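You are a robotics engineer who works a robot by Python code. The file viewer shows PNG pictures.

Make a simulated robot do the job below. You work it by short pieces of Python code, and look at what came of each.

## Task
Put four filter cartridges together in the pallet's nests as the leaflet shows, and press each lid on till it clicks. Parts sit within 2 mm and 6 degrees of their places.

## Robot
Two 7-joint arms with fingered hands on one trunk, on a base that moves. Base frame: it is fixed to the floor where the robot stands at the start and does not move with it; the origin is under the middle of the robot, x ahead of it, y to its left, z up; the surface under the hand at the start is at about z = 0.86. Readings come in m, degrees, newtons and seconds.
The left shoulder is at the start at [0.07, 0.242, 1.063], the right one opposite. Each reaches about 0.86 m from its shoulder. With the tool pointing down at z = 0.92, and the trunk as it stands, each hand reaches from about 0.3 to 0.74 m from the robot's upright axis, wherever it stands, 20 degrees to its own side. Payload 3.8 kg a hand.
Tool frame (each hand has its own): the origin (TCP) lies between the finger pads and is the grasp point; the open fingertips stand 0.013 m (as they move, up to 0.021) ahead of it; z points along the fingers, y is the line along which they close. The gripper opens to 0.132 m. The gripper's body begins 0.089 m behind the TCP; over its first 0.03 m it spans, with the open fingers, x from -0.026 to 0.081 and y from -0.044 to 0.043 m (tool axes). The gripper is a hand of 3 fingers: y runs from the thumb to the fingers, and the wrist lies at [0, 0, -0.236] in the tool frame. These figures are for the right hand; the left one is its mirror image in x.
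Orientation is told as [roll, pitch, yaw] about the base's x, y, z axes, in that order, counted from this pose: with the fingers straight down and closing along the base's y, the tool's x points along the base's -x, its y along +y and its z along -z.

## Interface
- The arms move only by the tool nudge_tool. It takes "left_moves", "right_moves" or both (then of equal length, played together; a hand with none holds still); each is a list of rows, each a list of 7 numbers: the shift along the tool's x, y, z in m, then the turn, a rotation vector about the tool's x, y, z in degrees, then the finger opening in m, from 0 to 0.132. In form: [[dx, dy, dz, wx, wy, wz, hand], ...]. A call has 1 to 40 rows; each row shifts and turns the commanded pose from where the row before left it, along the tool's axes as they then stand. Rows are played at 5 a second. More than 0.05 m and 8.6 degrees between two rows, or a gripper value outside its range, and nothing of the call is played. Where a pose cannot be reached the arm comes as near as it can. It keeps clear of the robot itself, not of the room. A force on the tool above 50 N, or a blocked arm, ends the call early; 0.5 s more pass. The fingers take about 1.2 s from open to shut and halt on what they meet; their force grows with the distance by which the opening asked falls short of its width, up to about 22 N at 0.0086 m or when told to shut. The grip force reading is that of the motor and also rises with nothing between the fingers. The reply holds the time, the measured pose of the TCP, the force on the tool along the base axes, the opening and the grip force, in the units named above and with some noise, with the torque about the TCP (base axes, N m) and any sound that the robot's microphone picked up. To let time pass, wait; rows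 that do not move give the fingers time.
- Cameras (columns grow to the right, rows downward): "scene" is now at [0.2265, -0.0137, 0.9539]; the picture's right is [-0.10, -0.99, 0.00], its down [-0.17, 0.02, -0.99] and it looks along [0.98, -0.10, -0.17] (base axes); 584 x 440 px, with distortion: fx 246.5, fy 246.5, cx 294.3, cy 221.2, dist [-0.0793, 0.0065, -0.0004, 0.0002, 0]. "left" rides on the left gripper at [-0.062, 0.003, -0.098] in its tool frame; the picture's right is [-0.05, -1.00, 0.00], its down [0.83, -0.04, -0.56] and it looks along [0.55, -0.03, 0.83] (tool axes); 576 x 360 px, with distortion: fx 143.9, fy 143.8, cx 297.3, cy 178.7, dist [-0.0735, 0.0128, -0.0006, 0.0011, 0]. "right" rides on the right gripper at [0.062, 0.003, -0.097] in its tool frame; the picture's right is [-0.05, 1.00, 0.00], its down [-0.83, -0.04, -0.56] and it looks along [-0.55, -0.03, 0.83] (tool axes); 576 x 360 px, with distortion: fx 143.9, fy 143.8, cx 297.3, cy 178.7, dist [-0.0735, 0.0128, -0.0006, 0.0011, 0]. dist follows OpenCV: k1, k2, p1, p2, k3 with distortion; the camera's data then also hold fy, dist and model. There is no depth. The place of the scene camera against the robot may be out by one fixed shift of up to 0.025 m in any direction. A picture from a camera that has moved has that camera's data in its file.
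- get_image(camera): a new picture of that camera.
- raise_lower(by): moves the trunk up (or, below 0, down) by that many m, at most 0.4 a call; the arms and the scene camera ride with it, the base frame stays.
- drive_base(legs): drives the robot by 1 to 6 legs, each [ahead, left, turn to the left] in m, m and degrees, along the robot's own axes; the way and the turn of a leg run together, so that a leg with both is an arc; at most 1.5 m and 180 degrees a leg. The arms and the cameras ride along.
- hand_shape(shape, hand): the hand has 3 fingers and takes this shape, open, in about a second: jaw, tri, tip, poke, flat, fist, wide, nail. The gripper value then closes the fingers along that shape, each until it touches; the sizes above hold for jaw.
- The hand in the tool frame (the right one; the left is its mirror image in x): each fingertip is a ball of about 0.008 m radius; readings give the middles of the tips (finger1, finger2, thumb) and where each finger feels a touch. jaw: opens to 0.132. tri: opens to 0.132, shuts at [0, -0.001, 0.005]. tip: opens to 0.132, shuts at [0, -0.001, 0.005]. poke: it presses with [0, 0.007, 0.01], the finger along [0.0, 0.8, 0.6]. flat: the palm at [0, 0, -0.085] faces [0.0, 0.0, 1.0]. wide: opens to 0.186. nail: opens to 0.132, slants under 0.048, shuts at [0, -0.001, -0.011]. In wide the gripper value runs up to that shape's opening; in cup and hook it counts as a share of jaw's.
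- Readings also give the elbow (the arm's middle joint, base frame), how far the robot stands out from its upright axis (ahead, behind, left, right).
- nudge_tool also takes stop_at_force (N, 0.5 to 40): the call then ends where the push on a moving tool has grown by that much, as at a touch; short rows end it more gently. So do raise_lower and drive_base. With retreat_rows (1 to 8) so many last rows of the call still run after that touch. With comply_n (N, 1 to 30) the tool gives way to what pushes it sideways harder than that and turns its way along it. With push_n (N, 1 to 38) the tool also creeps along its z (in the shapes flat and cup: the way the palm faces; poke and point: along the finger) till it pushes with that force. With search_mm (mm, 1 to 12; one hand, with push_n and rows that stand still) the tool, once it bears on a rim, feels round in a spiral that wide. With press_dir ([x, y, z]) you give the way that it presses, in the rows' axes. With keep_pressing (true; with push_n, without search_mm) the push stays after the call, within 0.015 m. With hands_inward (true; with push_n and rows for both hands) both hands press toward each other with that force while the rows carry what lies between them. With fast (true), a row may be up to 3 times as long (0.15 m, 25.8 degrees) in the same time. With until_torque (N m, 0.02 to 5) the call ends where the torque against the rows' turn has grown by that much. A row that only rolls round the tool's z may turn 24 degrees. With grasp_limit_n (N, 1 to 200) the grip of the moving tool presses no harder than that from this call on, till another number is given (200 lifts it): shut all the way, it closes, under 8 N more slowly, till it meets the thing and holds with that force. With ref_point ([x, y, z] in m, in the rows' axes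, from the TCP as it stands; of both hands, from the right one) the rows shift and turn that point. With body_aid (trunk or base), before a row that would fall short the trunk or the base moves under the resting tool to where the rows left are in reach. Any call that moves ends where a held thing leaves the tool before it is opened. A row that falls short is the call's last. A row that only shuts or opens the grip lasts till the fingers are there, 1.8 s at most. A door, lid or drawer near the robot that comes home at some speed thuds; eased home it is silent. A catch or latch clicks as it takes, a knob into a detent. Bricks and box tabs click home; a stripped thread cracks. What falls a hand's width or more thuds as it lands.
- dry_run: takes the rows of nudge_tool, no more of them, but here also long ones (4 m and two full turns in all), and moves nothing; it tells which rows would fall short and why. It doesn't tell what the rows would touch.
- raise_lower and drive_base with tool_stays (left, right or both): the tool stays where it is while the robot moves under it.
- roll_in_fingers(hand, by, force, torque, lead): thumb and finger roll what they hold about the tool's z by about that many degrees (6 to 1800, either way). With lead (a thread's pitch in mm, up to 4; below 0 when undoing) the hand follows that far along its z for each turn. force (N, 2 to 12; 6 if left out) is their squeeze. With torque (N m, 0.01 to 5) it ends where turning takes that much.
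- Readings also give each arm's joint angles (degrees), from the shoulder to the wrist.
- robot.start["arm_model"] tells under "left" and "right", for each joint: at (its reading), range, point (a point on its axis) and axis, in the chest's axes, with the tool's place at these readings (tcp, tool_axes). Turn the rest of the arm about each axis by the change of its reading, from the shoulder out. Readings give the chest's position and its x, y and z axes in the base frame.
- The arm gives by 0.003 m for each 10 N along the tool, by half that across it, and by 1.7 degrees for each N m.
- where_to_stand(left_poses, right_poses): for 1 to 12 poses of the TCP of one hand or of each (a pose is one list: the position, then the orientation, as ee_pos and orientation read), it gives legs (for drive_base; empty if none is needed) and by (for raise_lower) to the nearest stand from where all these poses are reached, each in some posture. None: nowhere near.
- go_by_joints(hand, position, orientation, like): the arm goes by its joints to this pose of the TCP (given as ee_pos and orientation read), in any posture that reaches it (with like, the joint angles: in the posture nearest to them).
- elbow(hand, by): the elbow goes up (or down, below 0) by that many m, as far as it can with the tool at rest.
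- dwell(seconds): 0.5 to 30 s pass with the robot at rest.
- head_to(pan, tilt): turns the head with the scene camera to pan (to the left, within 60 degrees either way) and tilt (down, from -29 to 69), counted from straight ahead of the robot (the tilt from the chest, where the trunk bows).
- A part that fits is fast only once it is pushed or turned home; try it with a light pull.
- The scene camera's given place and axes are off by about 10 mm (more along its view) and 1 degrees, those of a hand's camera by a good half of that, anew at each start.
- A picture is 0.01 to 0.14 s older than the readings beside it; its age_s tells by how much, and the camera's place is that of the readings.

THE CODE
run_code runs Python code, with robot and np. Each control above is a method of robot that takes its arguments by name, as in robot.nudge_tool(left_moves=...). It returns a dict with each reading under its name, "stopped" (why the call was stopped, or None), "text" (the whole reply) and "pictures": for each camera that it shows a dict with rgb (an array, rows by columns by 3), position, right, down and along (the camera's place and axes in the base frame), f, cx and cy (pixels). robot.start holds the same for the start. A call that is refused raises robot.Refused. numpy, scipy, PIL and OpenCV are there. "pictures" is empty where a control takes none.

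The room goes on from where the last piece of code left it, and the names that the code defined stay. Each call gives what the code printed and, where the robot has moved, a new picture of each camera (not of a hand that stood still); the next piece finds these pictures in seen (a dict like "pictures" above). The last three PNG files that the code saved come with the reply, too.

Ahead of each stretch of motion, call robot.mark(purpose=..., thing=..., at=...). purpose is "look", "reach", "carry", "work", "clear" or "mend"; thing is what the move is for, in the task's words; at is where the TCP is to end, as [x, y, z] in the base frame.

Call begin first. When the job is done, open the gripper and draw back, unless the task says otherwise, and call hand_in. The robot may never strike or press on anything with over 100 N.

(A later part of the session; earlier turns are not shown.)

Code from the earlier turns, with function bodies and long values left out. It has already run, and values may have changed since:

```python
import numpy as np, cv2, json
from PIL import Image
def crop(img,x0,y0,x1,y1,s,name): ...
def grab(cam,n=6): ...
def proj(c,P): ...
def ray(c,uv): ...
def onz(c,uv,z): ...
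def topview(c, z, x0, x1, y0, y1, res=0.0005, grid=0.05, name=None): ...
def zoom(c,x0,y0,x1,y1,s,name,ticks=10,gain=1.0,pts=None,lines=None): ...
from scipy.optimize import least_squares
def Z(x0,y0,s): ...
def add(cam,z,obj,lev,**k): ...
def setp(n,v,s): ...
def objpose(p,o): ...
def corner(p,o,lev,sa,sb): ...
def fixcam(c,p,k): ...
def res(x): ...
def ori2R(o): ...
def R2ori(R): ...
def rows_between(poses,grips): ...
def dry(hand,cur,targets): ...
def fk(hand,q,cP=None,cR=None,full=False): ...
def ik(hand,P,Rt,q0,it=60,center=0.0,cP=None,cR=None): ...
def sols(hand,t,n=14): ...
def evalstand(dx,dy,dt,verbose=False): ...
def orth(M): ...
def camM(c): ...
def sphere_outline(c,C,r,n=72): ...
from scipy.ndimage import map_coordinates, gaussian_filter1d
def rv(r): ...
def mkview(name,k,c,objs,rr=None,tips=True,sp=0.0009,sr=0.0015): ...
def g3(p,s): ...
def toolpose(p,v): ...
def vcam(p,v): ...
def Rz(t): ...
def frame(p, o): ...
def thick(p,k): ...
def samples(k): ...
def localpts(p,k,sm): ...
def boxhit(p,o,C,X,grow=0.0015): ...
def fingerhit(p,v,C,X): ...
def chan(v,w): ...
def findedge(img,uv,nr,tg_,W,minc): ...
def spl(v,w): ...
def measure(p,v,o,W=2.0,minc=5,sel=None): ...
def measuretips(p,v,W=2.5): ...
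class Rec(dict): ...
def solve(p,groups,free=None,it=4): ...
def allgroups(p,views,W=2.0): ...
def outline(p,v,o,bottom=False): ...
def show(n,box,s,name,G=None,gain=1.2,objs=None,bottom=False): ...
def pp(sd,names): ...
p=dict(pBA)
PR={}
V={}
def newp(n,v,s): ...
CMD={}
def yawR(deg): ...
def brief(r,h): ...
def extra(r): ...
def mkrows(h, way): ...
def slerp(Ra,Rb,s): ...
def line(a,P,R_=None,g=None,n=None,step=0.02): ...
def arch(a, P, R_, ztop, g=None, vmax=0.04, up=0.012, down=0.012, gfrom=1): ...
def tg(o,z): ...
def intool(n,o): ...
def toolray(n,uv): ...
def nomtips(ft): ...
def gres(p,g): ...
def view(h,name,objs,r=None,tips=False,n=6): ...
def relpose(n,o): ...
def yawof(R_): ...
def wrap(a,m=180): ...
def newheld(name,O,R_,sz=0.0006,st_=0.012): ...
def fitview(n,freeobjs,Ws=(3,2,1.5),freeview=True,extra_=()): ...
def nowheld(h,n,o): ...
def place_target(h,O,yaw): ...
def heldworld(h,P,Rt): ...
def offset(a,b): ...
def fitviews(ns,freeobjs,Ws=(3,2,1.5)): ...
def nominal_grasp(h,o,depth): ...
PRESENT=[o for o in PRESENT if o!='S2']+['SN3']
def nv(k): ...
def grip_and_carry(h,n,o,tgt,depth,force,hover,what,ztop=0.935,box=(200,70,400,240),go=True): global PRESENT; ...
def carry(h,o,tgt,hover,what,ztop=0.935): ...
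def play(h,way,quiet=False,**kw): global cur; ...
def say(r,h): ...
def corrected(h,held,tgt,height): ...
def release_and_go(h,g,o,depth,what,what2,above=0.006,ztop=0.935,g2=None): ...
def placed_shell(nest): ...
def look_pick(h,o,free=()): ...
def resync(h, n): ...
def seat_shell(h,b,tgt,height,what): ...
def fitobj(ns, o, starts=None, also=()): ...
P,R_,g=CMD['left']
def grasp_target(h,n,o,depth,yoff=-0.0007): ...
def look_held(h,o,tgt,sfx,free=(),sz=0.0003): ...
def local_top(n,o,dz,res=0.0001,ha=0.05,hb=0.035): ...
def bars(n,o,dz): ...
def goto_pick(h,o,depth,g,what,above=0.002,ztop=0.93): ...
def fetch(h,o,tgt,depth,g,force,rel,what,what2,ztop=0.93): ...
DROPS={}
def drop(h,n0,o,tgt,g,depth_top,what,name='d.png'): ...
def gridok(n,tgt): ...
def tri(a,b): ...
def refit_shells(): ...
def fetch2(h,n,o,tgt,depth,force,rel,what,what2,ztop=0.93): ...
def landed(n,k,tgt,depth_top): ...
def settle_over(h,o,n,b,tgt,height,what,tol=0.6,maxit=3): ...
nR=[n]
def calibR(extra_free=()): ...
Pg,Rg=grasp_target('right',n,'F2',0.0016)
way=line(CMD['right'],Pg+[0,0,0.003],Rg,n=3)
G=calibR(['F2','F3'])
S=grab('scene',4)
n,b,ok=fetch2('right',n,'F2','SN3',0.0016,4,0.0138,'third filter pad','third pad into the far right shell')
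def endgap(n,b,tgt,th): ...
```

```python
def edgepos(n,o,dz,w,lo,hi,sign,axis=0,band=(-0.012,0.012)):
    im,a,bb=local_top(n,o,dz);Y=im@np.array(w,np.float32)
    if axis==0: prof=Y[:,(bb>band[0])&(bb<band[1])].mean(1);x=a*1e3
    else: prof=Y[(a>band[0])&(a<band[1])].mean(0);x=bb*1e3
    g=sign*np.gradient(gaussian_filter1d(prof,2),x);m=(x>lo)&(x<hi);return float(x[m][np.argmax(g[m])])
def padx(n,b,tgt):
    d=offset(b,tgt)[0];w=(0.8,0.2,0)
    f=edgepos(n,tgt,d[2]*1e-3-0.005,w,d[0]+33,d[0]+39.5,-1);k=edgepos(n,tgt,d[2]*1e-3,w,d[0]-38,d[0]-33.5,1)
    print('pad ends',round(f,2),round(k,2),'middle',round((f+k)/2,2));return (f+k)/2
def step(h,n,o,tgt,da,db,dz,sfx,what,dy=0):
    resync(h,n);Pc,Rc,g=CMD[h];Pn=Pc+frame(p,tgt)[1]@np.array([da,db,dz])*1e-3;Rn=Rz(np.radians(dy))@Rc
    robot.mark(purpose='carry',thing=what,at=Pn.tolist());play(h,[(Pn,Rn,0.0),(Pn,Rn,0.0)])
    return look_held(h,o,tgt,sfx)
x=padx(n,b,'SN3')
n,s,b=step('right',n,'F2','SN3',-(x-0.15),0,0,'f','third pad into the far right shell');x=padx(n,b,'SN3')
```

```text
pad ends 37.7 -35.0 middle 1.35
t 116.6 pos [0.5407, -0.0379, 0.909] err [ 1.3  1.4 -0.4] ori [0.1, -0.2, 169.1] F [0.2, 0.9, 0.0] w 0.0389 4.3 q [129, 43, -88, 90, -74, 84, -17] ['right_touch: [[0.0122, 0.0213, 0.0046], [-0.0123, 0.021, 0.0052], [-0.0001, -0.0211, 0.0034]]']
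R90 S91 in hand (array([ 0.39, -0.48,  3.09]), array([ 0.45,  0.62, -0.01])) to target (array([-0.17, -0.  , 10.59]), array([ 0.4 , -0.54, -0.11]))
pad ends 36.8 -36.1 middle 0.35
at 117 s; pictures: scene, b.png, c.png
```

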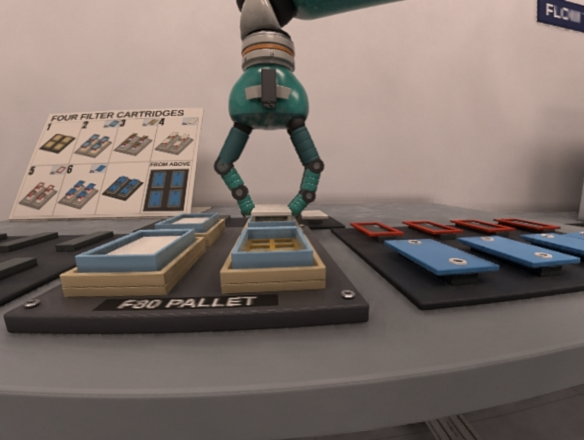

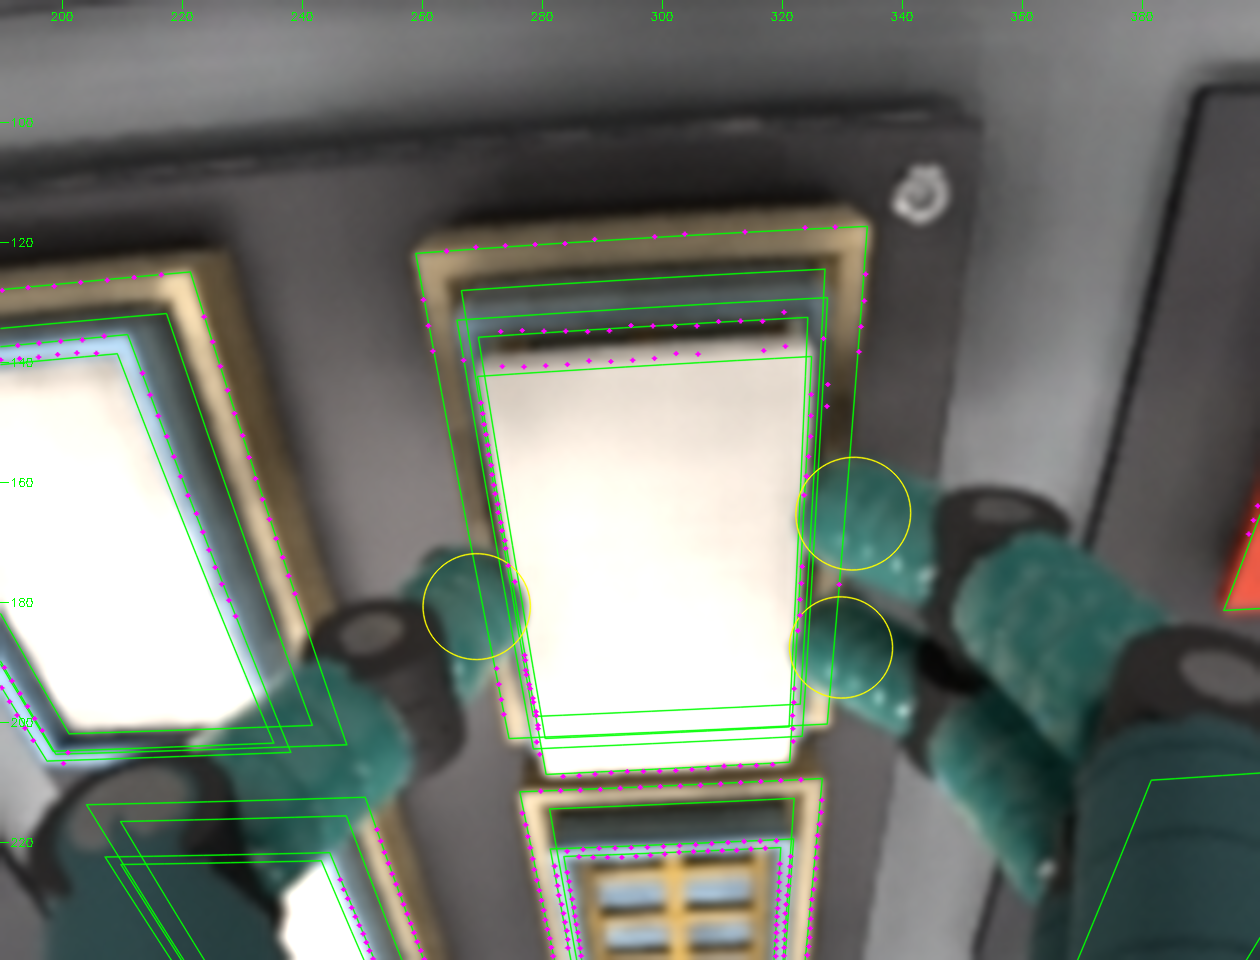

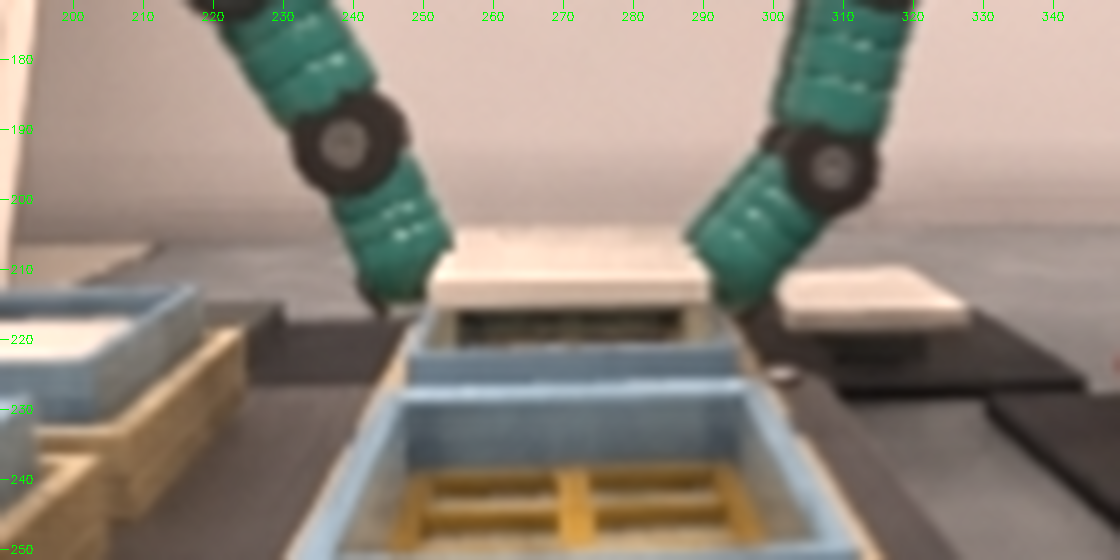

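```python
n,pic=drop('right',n,'F2','SN3',0.049,0.0062,'third filter pad')
good=landed(n,'F','SN3',0.0062);nR.append(n);print(good)
AIM={'F':np.array([-0.45,0])}
if good:
    n,b,ok=fetch('right','F3','SN1',0.0016,0.056,4,0.0138,'fourth filter pad','fourth pad into the near right shell');print(ok);padx(n,b,'SN1')
    Image.fromarray(pic).save('d.png')
```

```text
t 117.7 pos [0.5408, -0.0379, 0.9092] err [1.2 1.4 0.1] ori [0.1, -0.2, 169.1] F [-0.4, 0.1, -0.4] w 0.0472 0.1 q [129, 43, -88, 90, -74, 84, -17] ['right_mean force: [-0.01, 0.19, 0.06]']
R92 shell to nest (array([-0.34,  0.09,  9.41]), array([-0.  ,  0.  ,  0.23]))
FN3 landed [-0.73  0.12 -6.39] [-0.   -0.   -0.05] to nest [-1.07  0.2 ] edge rms 0.3 58
True
t 119.9 pos [0.6618, -0.1349, 0.8857] err [0.5 1.2 1.1] ori [0.1, -0.2, 169.1] F [0.3, -0.2, 0.2] w 0.0554 0.1 q [122, 37, -88, 53, -76, 87, -48] []
R93 S94 F3 in tool (array([-1.28, -0.9 ,  6.5 ]), array([ 0.2 , -0.06, -0.1 ]))
t 121.7 pos [0.6603, -0.1339, 0.8816] err [-1.3  2.8 -1. ] ori [0.1, -0.2, 169.1] F [0.6, 0.1, 0.1] w 0.0381 3.6 q [122, 37, -88, 54, -76, 87, -48] ['right_mean force: [0.0, -0.17, 0.09]', 'right_touch: [[0.0115, 0.0211, 0.005], [-0.012, 0.021, 0.0049], [0.0002, -0.0221, 0.0038]]']
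in hand (array([ 0.01, -1.23,  2.81]), array([-0.08,  0.6 , -0.06]))
t 124.5 pos [0.4338, -0.0165, 0.9115] err [0.5 3.  0.4] ori [0.1, -0.2, 169.1] F [-0.1, 0.3, 0.6] w 0.038 3.9 q [132, 48, -86, 113, -73, 80, 2] ['right_touch: [[0.012, 0.0197, 0.0052], [-0.0122, 0.02, 0.0047], [0.0, -0.0215, 0.0031]]']
R96 S97 in hand (array([-0.28, -1.24,  3.21]), array([-0.15,  0.71, -0.1 ])) to target (array([-1.1 ,  1.15, 11.21]), array([-0.28, -0.36,  0.11]))
step [ 0.9  -1.26  0.  ] 0
t 125.0 pos [0.4339, -0.0188, 0.9107] err [0.5 0.8 1. ] ori [0.1, -0.2, 169.1] F [-0.3, 1.0, 0.6] w 0.038 4.5 q [132, 48, -86, 114, -73, 80, 2] ['right_touch: [[0.0121, 0.0201, 0.0052], [-0.012, 0.0202, 0.0046], [0.0005, -0.0214, 0.004]]']
R98 S99 in hand (array([-0.22, -1.29,  3.15]), array([-0.14,  0.67, -0.16])) to target (array([ 0.  , -0.81, 11.73]), array([-0.2 , -0.38,  0.14]))
step [ 0.    0.7  -0.74] 0
t 125.5 pos [0.4345, -0.0174, 0.9088] err [ 1.   2.3 -0.7] ori [0.1, -0.2, 169.1] F [0.1, -0.2, 0.2] w 0.038 3.5 q [131, 48, -86, 113, -73, 80, 2] ['right_touch: [[0.0122, 0.02, 0.0048], [-0.0122, 0.0202, 0.0051], [0.0003, -0.0226, 0.0043]]']
R100 S101 in hand (array([-0.17, -1.31,  3.07]), array([-0.13,  0.72, -0.05])) to target (array([ 0.25,  0.18, 10.76]), array([-0.22, -0.4 ,  0.06]))
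True
pad ends 37.2 -35.8 middle 0.7
at 126 s; pictures: scene, right, b.png, c.png, d.png
```

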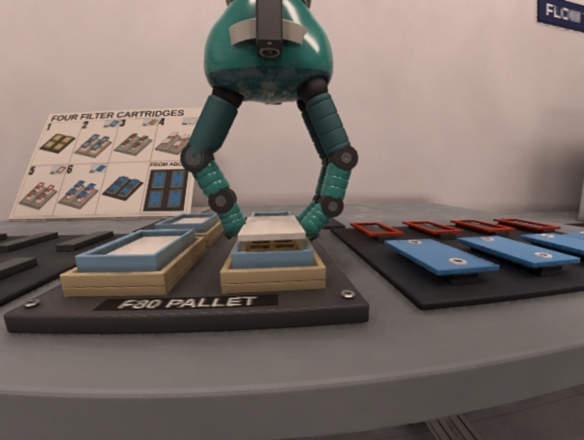

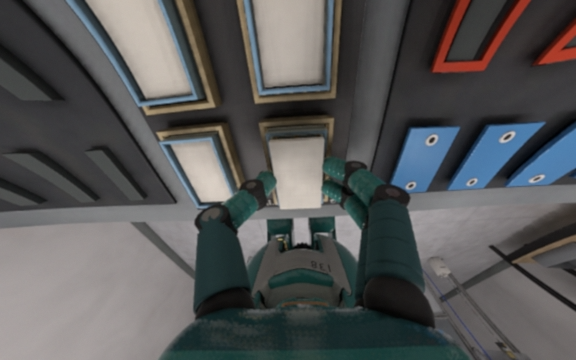

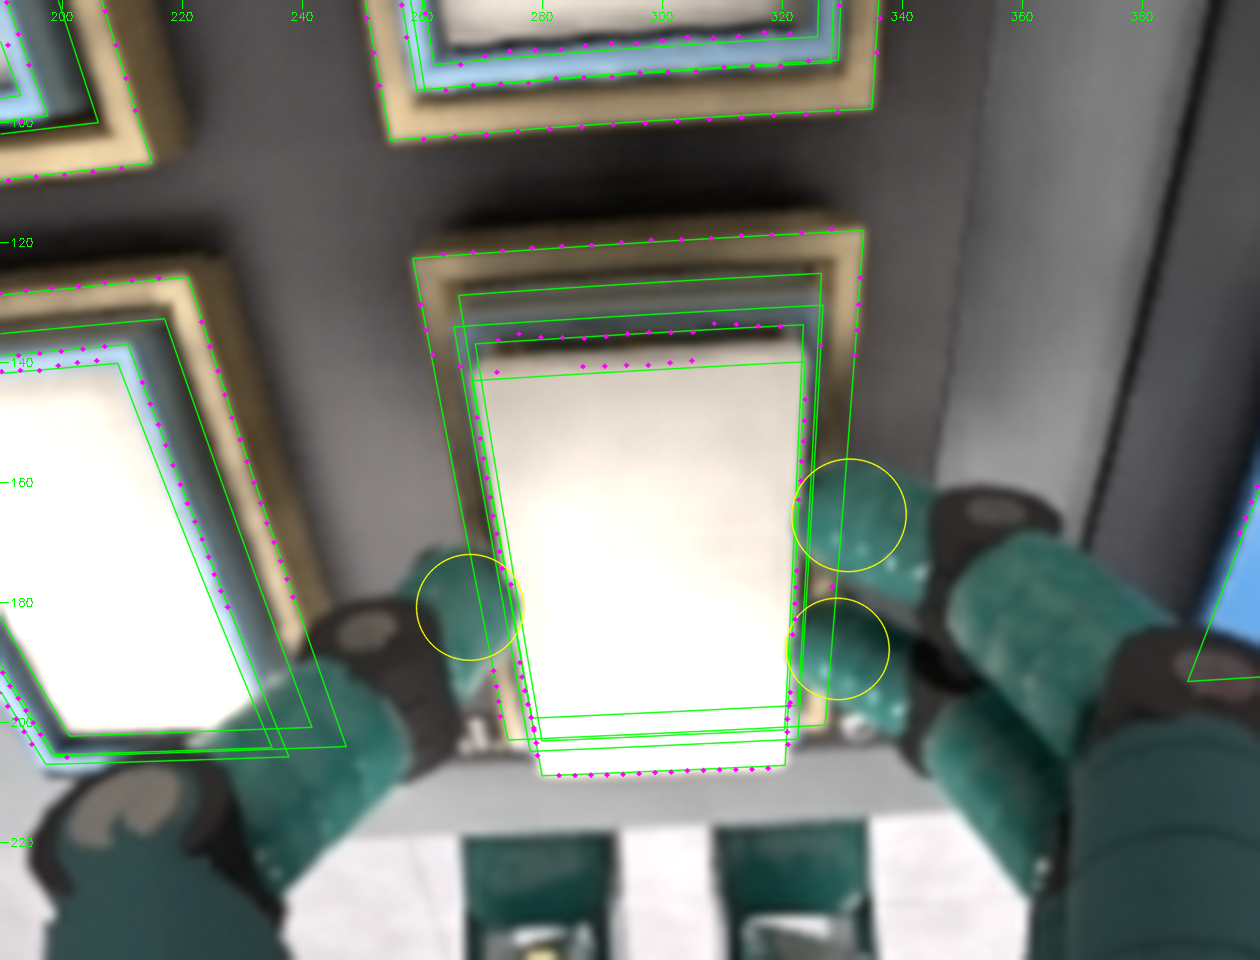

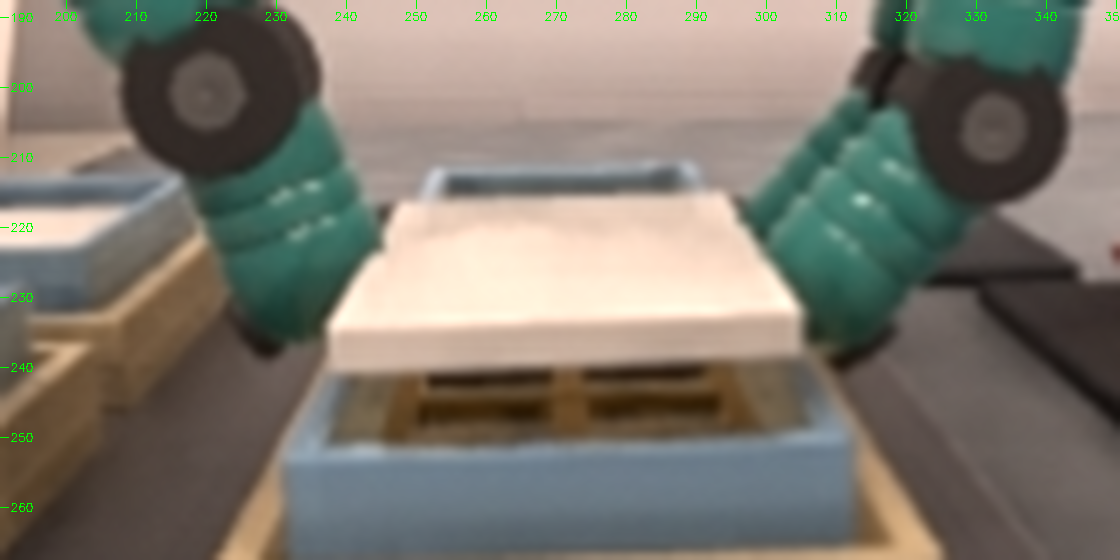

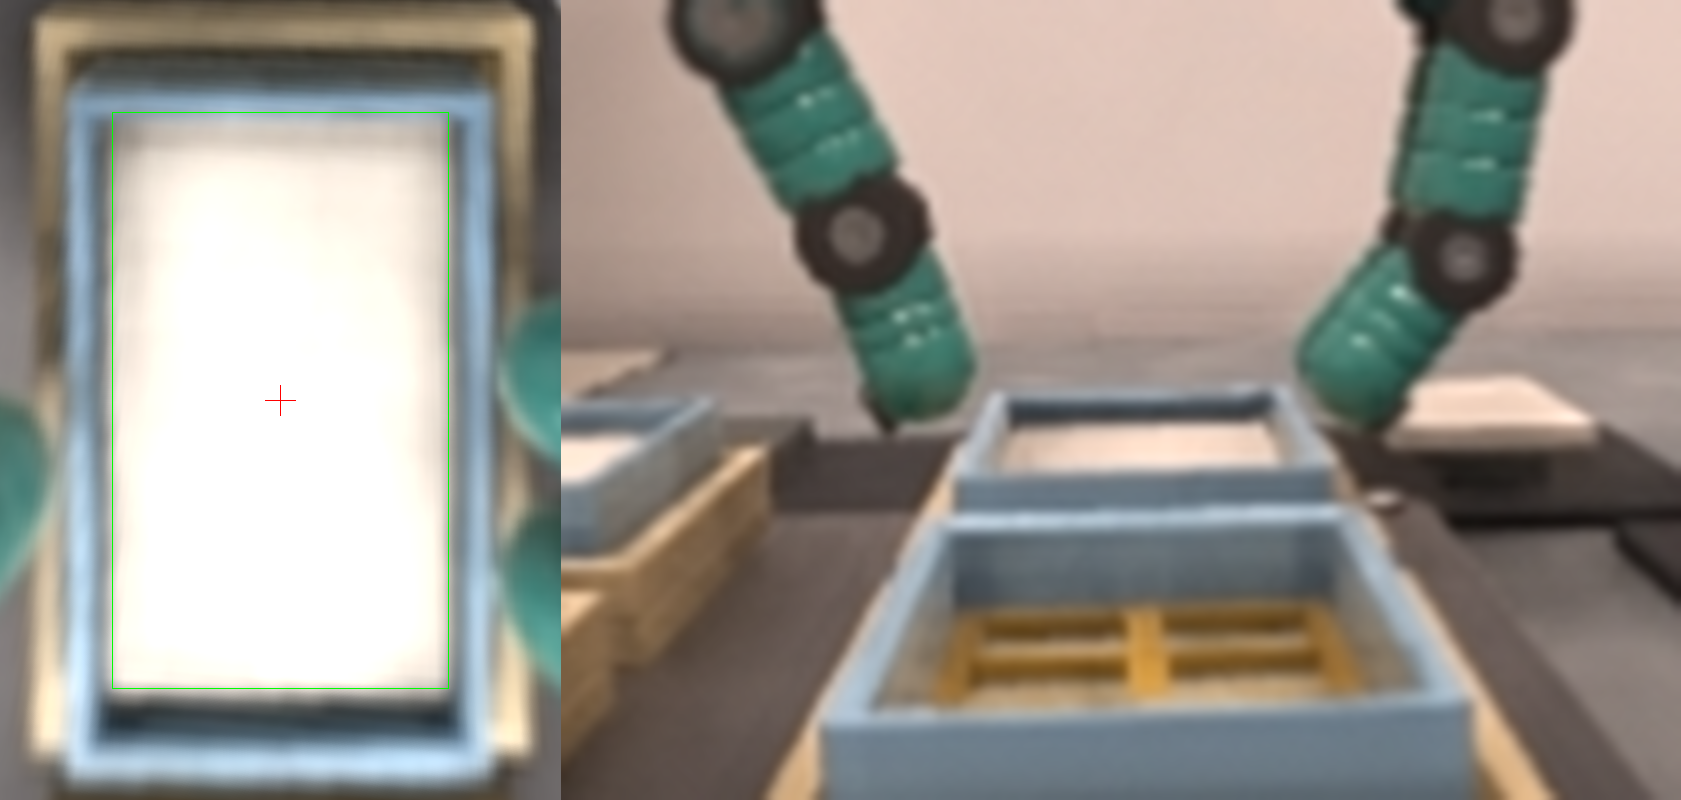

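```python
n,pic=drop('right',n,'F3','SN1',0.049,0.0062,'fourth filter pad')
good=landed(n,'F','SN1',0.0062);nR.append(n);print(good)
if good:
    n=goto_pick('right','K0',0.0009,0.056,'first gasket',above=0.003)
    V[n]['tips']=V[n]['ft'];nR.append(n)
    G=calibR(['K0','K1','K2','K3','L0','L1','L2','L3','Ka','Kb','Kw']);print(intool(n,'K0'));resync('right',n)
    show(n,(190,90,520,290),4.5,'a.png',G)
    S=grab('scene',4);zoom(S,320,170,480,260,8,'b.png',gain=1.3)
```

```text
t 126.5 pos [0.4344, -0.0174, 0.9089] err [ 0.6  2.1 -0.2] ori [0.1, -0.2, 169.1] F [0.2, -0.8, 0.0] w 0.0466 0.1 q [131, 48, -86, 113, -73, 80, 2] ['right_mean force: [0.02, 0.24, -0.18]']
R102 shell to nest (array([-0.66,  0.56,  9.41]), array([ 0.  ,  0.  , -0.01]))
FN1 landed [-0.85  0.29 -6.34] [ 0.   -0.   -0.06] to nest [-1.51  0.85] edge rms 0.4 58
True
t 128.9 pos [0.5215, -0.1702, 0.8854] err [0.  0.7 1.8] ori [0.1, -0.2, 169.1] F [0.1, 0.6, 0.8] w 0.0542 0.1 q [122, 63, -88, 101, -78, 82, -26] []
R103 S104 K0 in tool (array([ 1.35, -1.59,  6.69]), array([0.2 , 0.01, 0.02]))
K0t -10.88(0.09); K0x 521.83(0.07); K0y -170.45(0.08); K1t -11.02(0.13); K1x 506.72(0.10); K1y -249.33(0.12); K2t -11.08(0.14); K2x 491.78(0.14); K2y -328.01(0.18); K3t -11.22(0.20); K3x 476.85(0.21); K3y -406.60(0.26); Ka 72.78(0.10); Kb 42.51(0.08); Kw 6.07(0.07); L0t -10.92(0.17); L0x 403.45(0.15); L0y -147.77(0.10); L1t -10.83(0.19); L1x 388.40(0.16); L1y -226.62(0.15); L2t -10.42(0.24); L2x 373.60(0.20); L2y -305.28(0.21); L3t -10.96(0.33); L3x 366.14(0.27); L3y -379.03(0.30); bRF 0.24(0.02); bRG 0.51(0.06); bRK 0.24(0.03); bRL 0.26(0.02); bRN 0.15(0.02); bRS 0.03(0.02); cRf -0.25(0.88); cRp0 -2.18(0.18); cRp1 -5.80(0.20); cRp2 -10.28(0.28); cRr0 -0.18(0.06); cRr1 0.17(0.04); cRr2 0.37(0.04); cRu -0.23(0.10);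 cRv -0.84(0.17); vR103p0 -0.26(0.21); vR103p1 -1.03(0.17); vR103p2 -0.29(0.20); vR103r0 -0.06(0.04); vR103r1 -0.10(0.04); vR103r2 0.03(0.04)
(array([ 0.91, -1.38,  6.91]), array([0.12, 0.02, 0.02]))
at 129 s; pictures: scene, right, d.png, a.png, b.png
```

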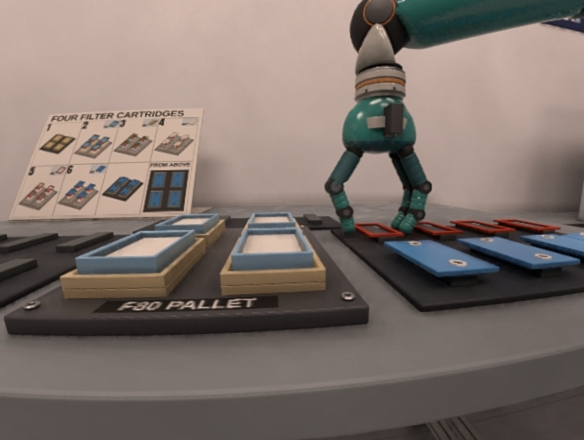

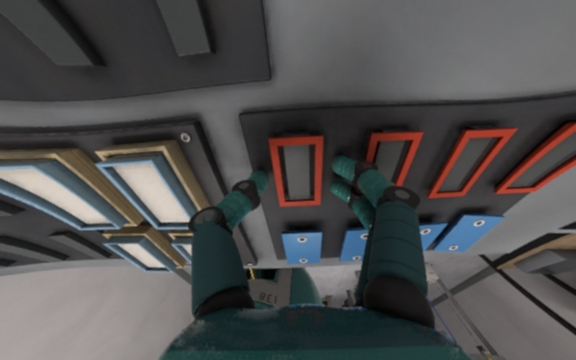

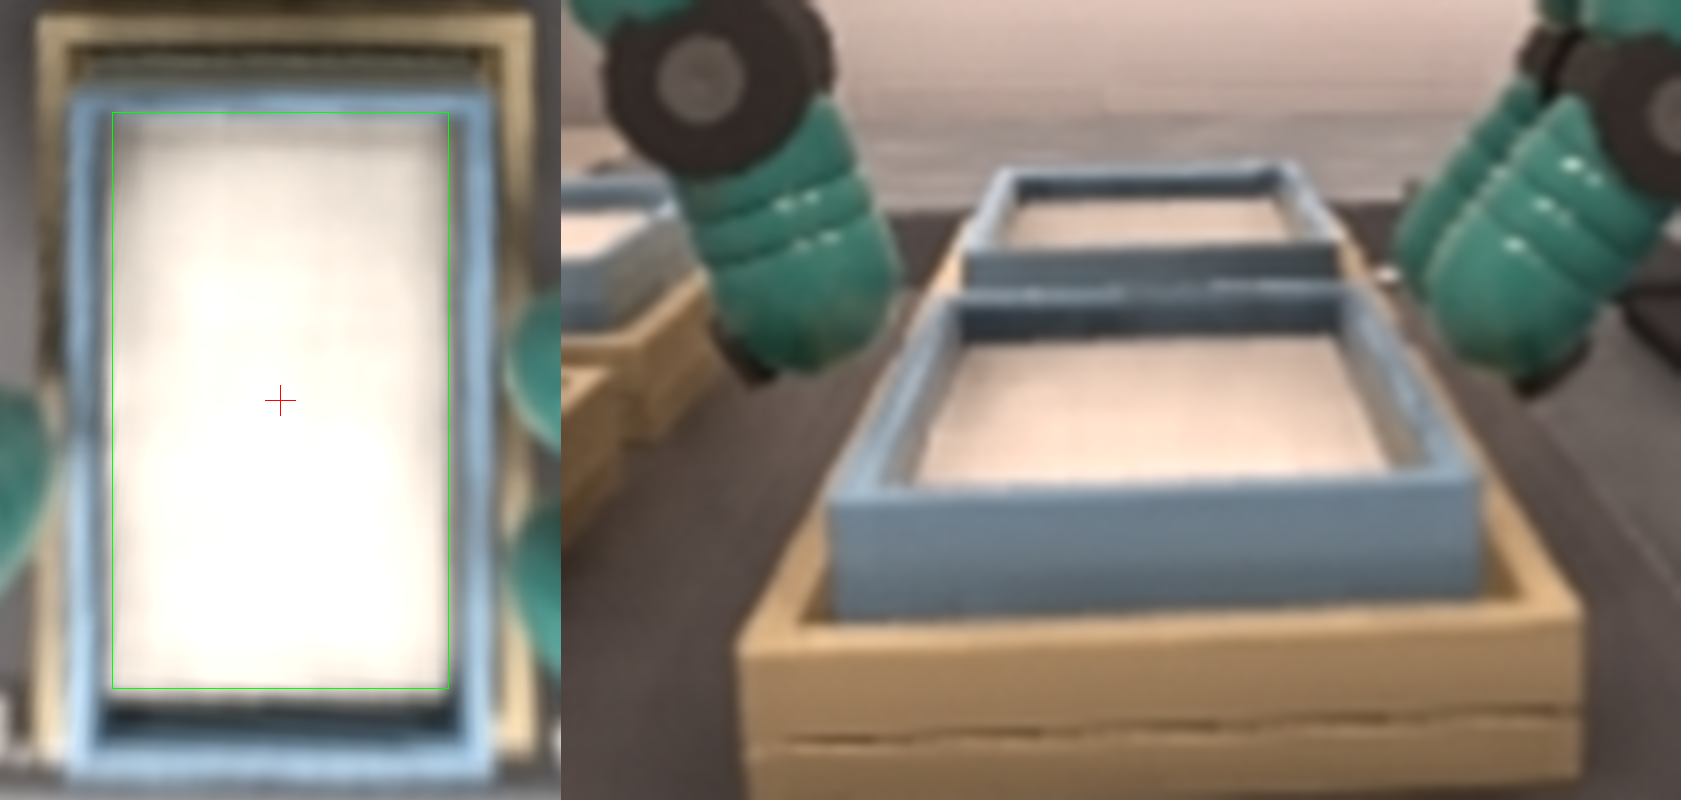

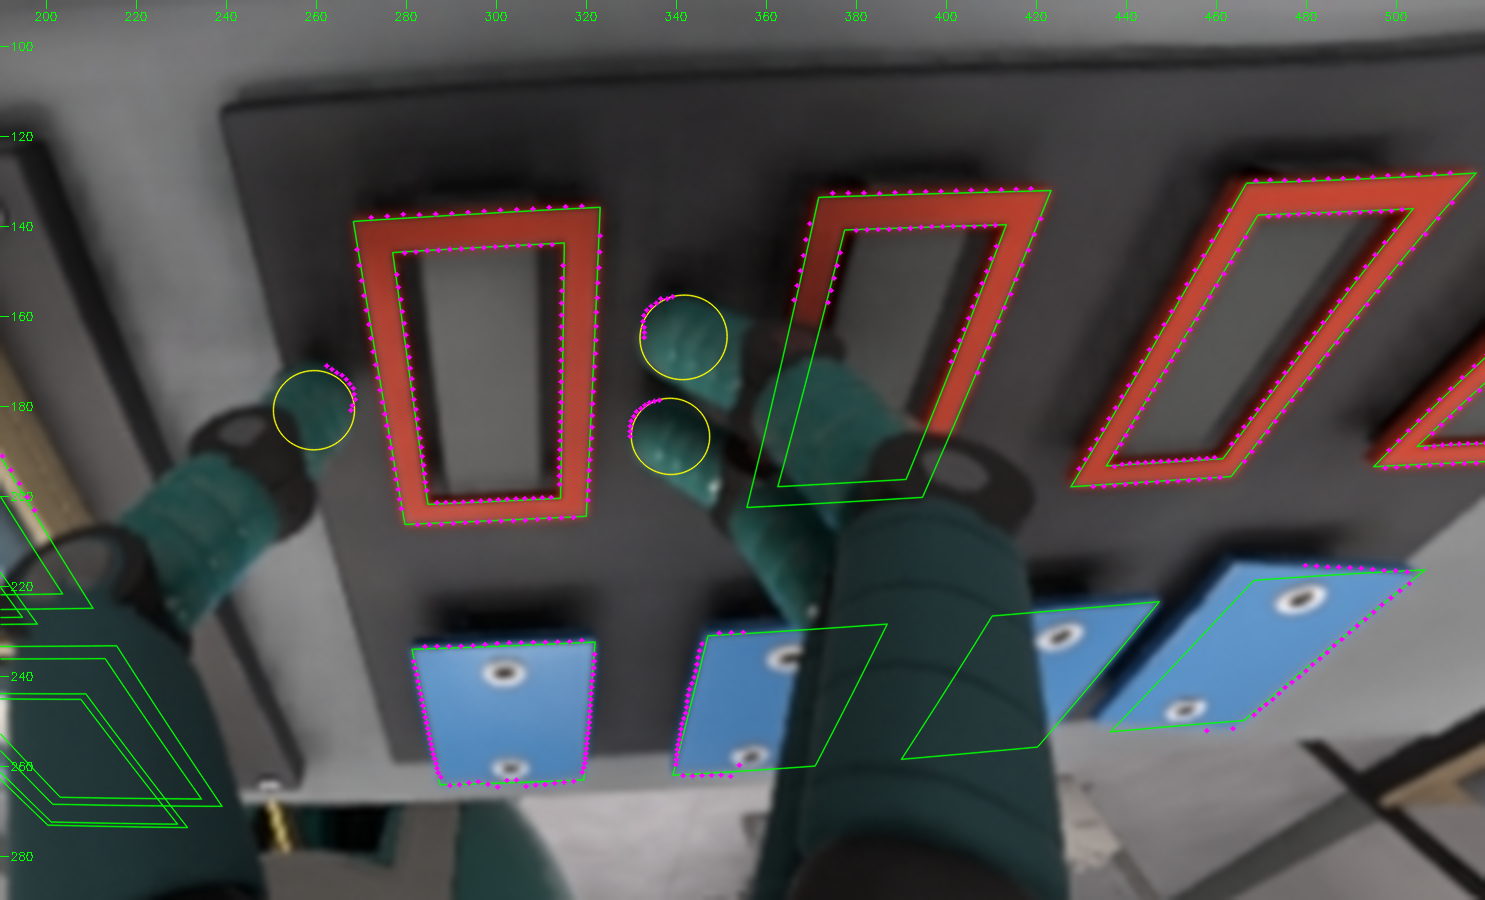

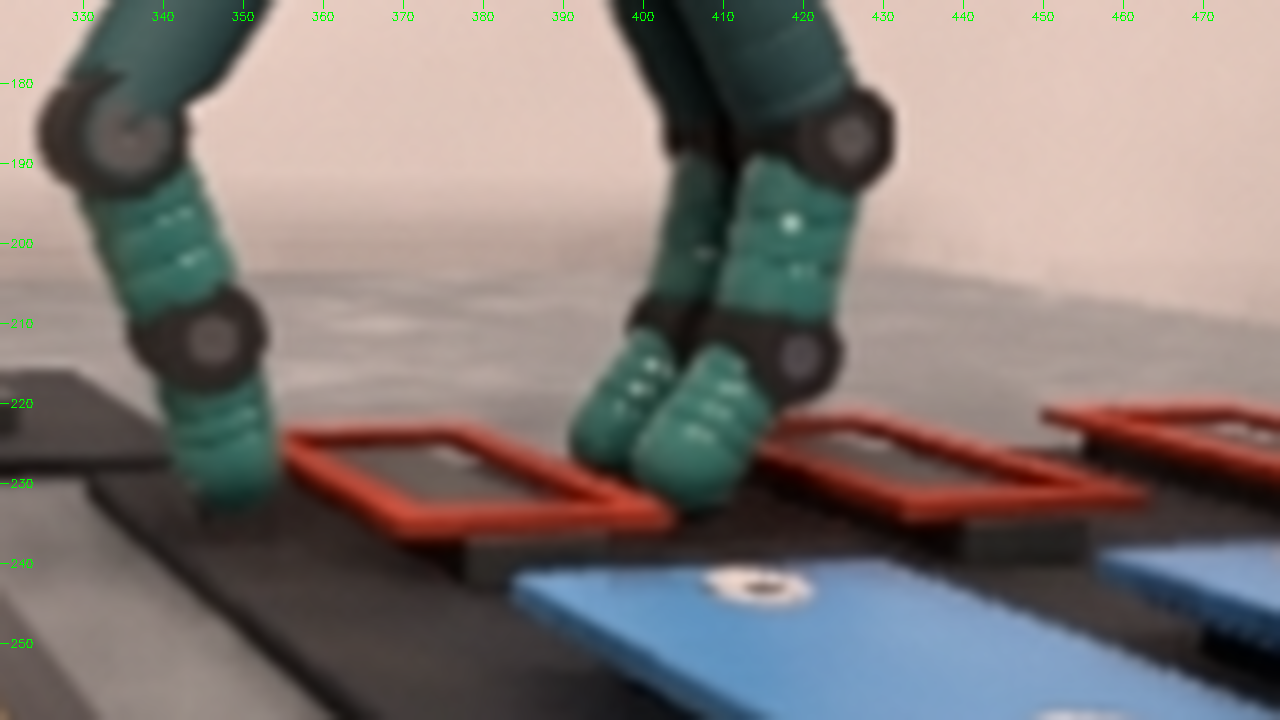

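```python
fitviews(['S104'],[],Ws=(2,1.5))
for i in range(4):
    nm=f'FN{i}';PR[nm+'z']=(p[nm+'z'],0.002);n_=DROPS[f'FN{i}'];fitviews([n_],[],Ws=(1.5,))
    for W in(2.5,2,1.5):
        g1=measure(p,V[n_],nm,W,sel=lambda sm:~((sm[:,1]==0)&(sm[:,2]==1)))
        keep=V['S104']['objs'];V['S104']['objs']=[]
        g2=measure(p,V['S104'],nm,W,sel=lambda sm:(sm[:,1]==0)&(sm[:,2]==1)&(np.abs(sm[:,3])<0.5));V['S104']['objs']=keep
        p['bSF']=0.15;g2['sig']*=0.3
        solve(p,[g1,g2],free=lambda s:s[:-1]==nm,it=3)
    print(nm,offset(nm,f'SN{i}')[0],'to nest',offset(nm,f'N{i}')[0][:2])
for o in('L2','L3'):
    fitobj(['R0','R1','R103','R100','R102'],o,starts=[(a,b_) for a in(-3,0,3) for b_ in(-4,0,4,7)]);print(o,p[o+'x'],p[o+'y'],np.degrees(p[o+'t']))
print(offset('L3','L2'))
show('R102',(380,90,576,220),6,'a.png');show('R103',(380,190,520,280),8,'b.png')
```

```text
FN0 [-0.24 -0.31 -5.5 ] to nest [ 0.1  -0.15]
FN1 [ 0.31  0.25 -5.37] to nest [-0.35  0.81]
FN2 [-0.4  -0.12 -5.49] to nest [ 0.37 -0.14]
FN3 [ 0.28  0.14 -5.55] to nest [-0.07  0.23]
L2 0.3736345956437013 -0.30540944914650464 -10.58068770708163
L3 0.36602466492442354 -0.37854291347114094 -11.167941290102185
(array([  5.95, -73.29,   0.  ]), array([ 0.  ,  0.  , -0.59]))
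at 129 s; pictures: a.png, b.png
```

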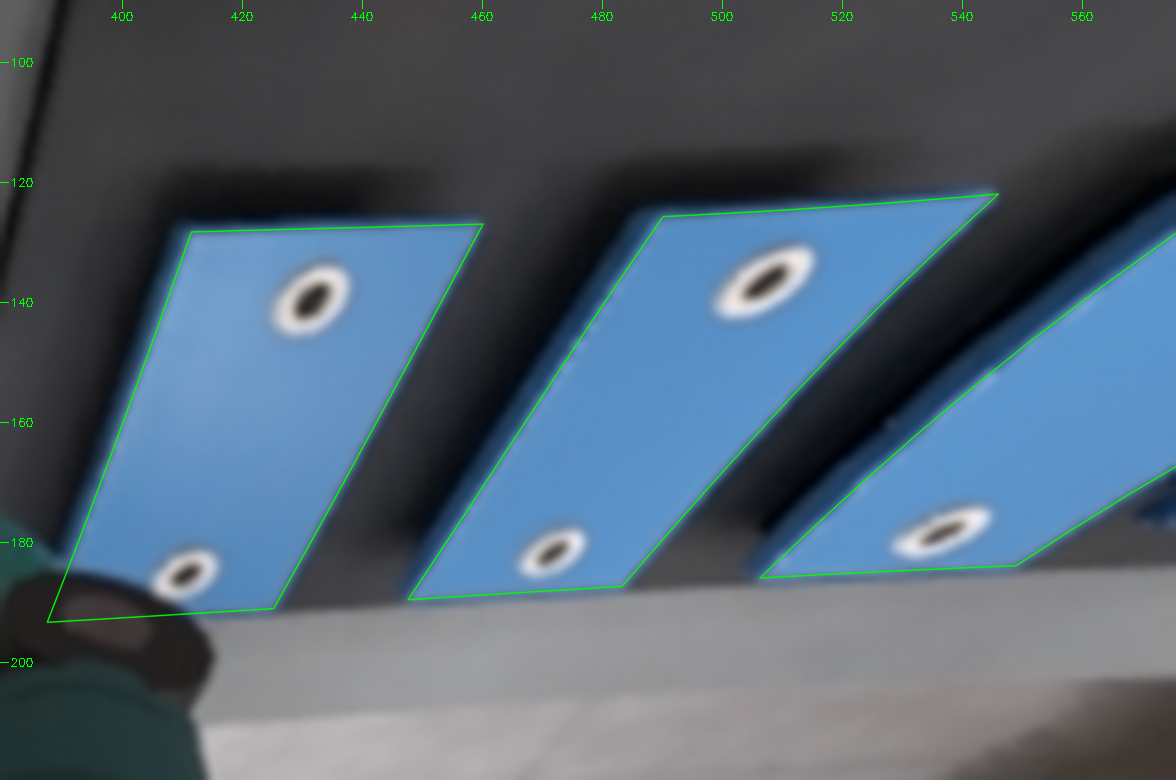

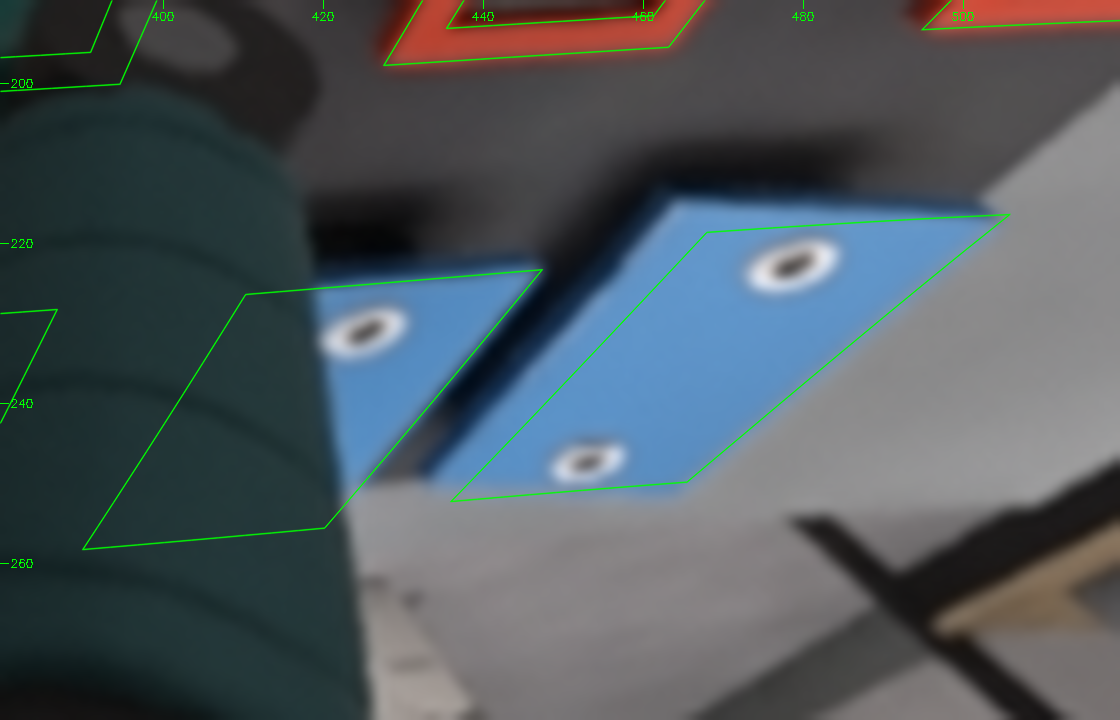

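```python
zq=Z(380,190,8);zr=Z(135,125,10)
pts=[('R103',1,1,zq(675,201)),('R103',1,-1,zq(1010,215)),('R103',-1,-1,zq(686,493)),('R103',-1,1,zq(425,480)),
     ('R0',-1,-1,zr(153,184)),('R0',-1,1,zr(368,205)),('R0',1,1,zr(457,480)),('R0',1,-1,zr(261,462))]
def f(x):
    R_=Rz(x[3])@rv([x[4],x[5],0]);return np.concatenate([proj(vcam(p,V[n_]),x[:3]+R_@np.array([sa*0.04,sb*0.025,0]))-uv for n_,sa,sb,uv in pts])
s_=least_squares(f,[p['L3x'],p['L3y'],p['Lztop'],p['L3t'],0,0],x_scale=[1e-3]*3+[1e-2]*3);print(s_.x[:3],np.degrees(s_.x[3:]),s_.fun.round(1))
x=s_.x;newheld('L3',x[:3],Rz(x[3])@rv([x[4],x[5],0]),sz=0.004,st_=0.1)
for W in(2,1.5):
    G=[g for n_ in('R0','R1','R103','S1','S104') if (g:=measure(p,V[n_],'L3',W))];sd=solve(p,G,free=lambda s:s[:-1]=='L3',it=3)
pp(sd,sorted(sd));print(offset('L3','L2'))
show('R103',(380,190,520,280),8,'a.png');zoom(V['S104']['c'],480,210,584,275,12,'b.png',gain=1.6);zoom(V['S1']['c'],480,210,584,275,12,'c.png',gain=1.6)
```

```text
[ 0.36704496 -0.37690034  0.87832681] [-12.41606152  -6.88048142   0.91879529] [ 0.1 -0.1  0.3  0.1 -0.4 -0.  -0.   0.1  0.   0.6 -0.4  0.1 -0.2 -0.8
  0.7 -0.2]
L3t -13.22(0.37); L3u -5.83(0.21); L3w 1.39(0.20); L3x 366.81(0.18); L3y -376.35(0.23); L3z 878.81(0.12)
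(array([  6.32, -70.99,  -1.16]), array([-5.8 ,  1.53, -2.63]))
at 129 s; pictures: a.png, b.png, c.png
```

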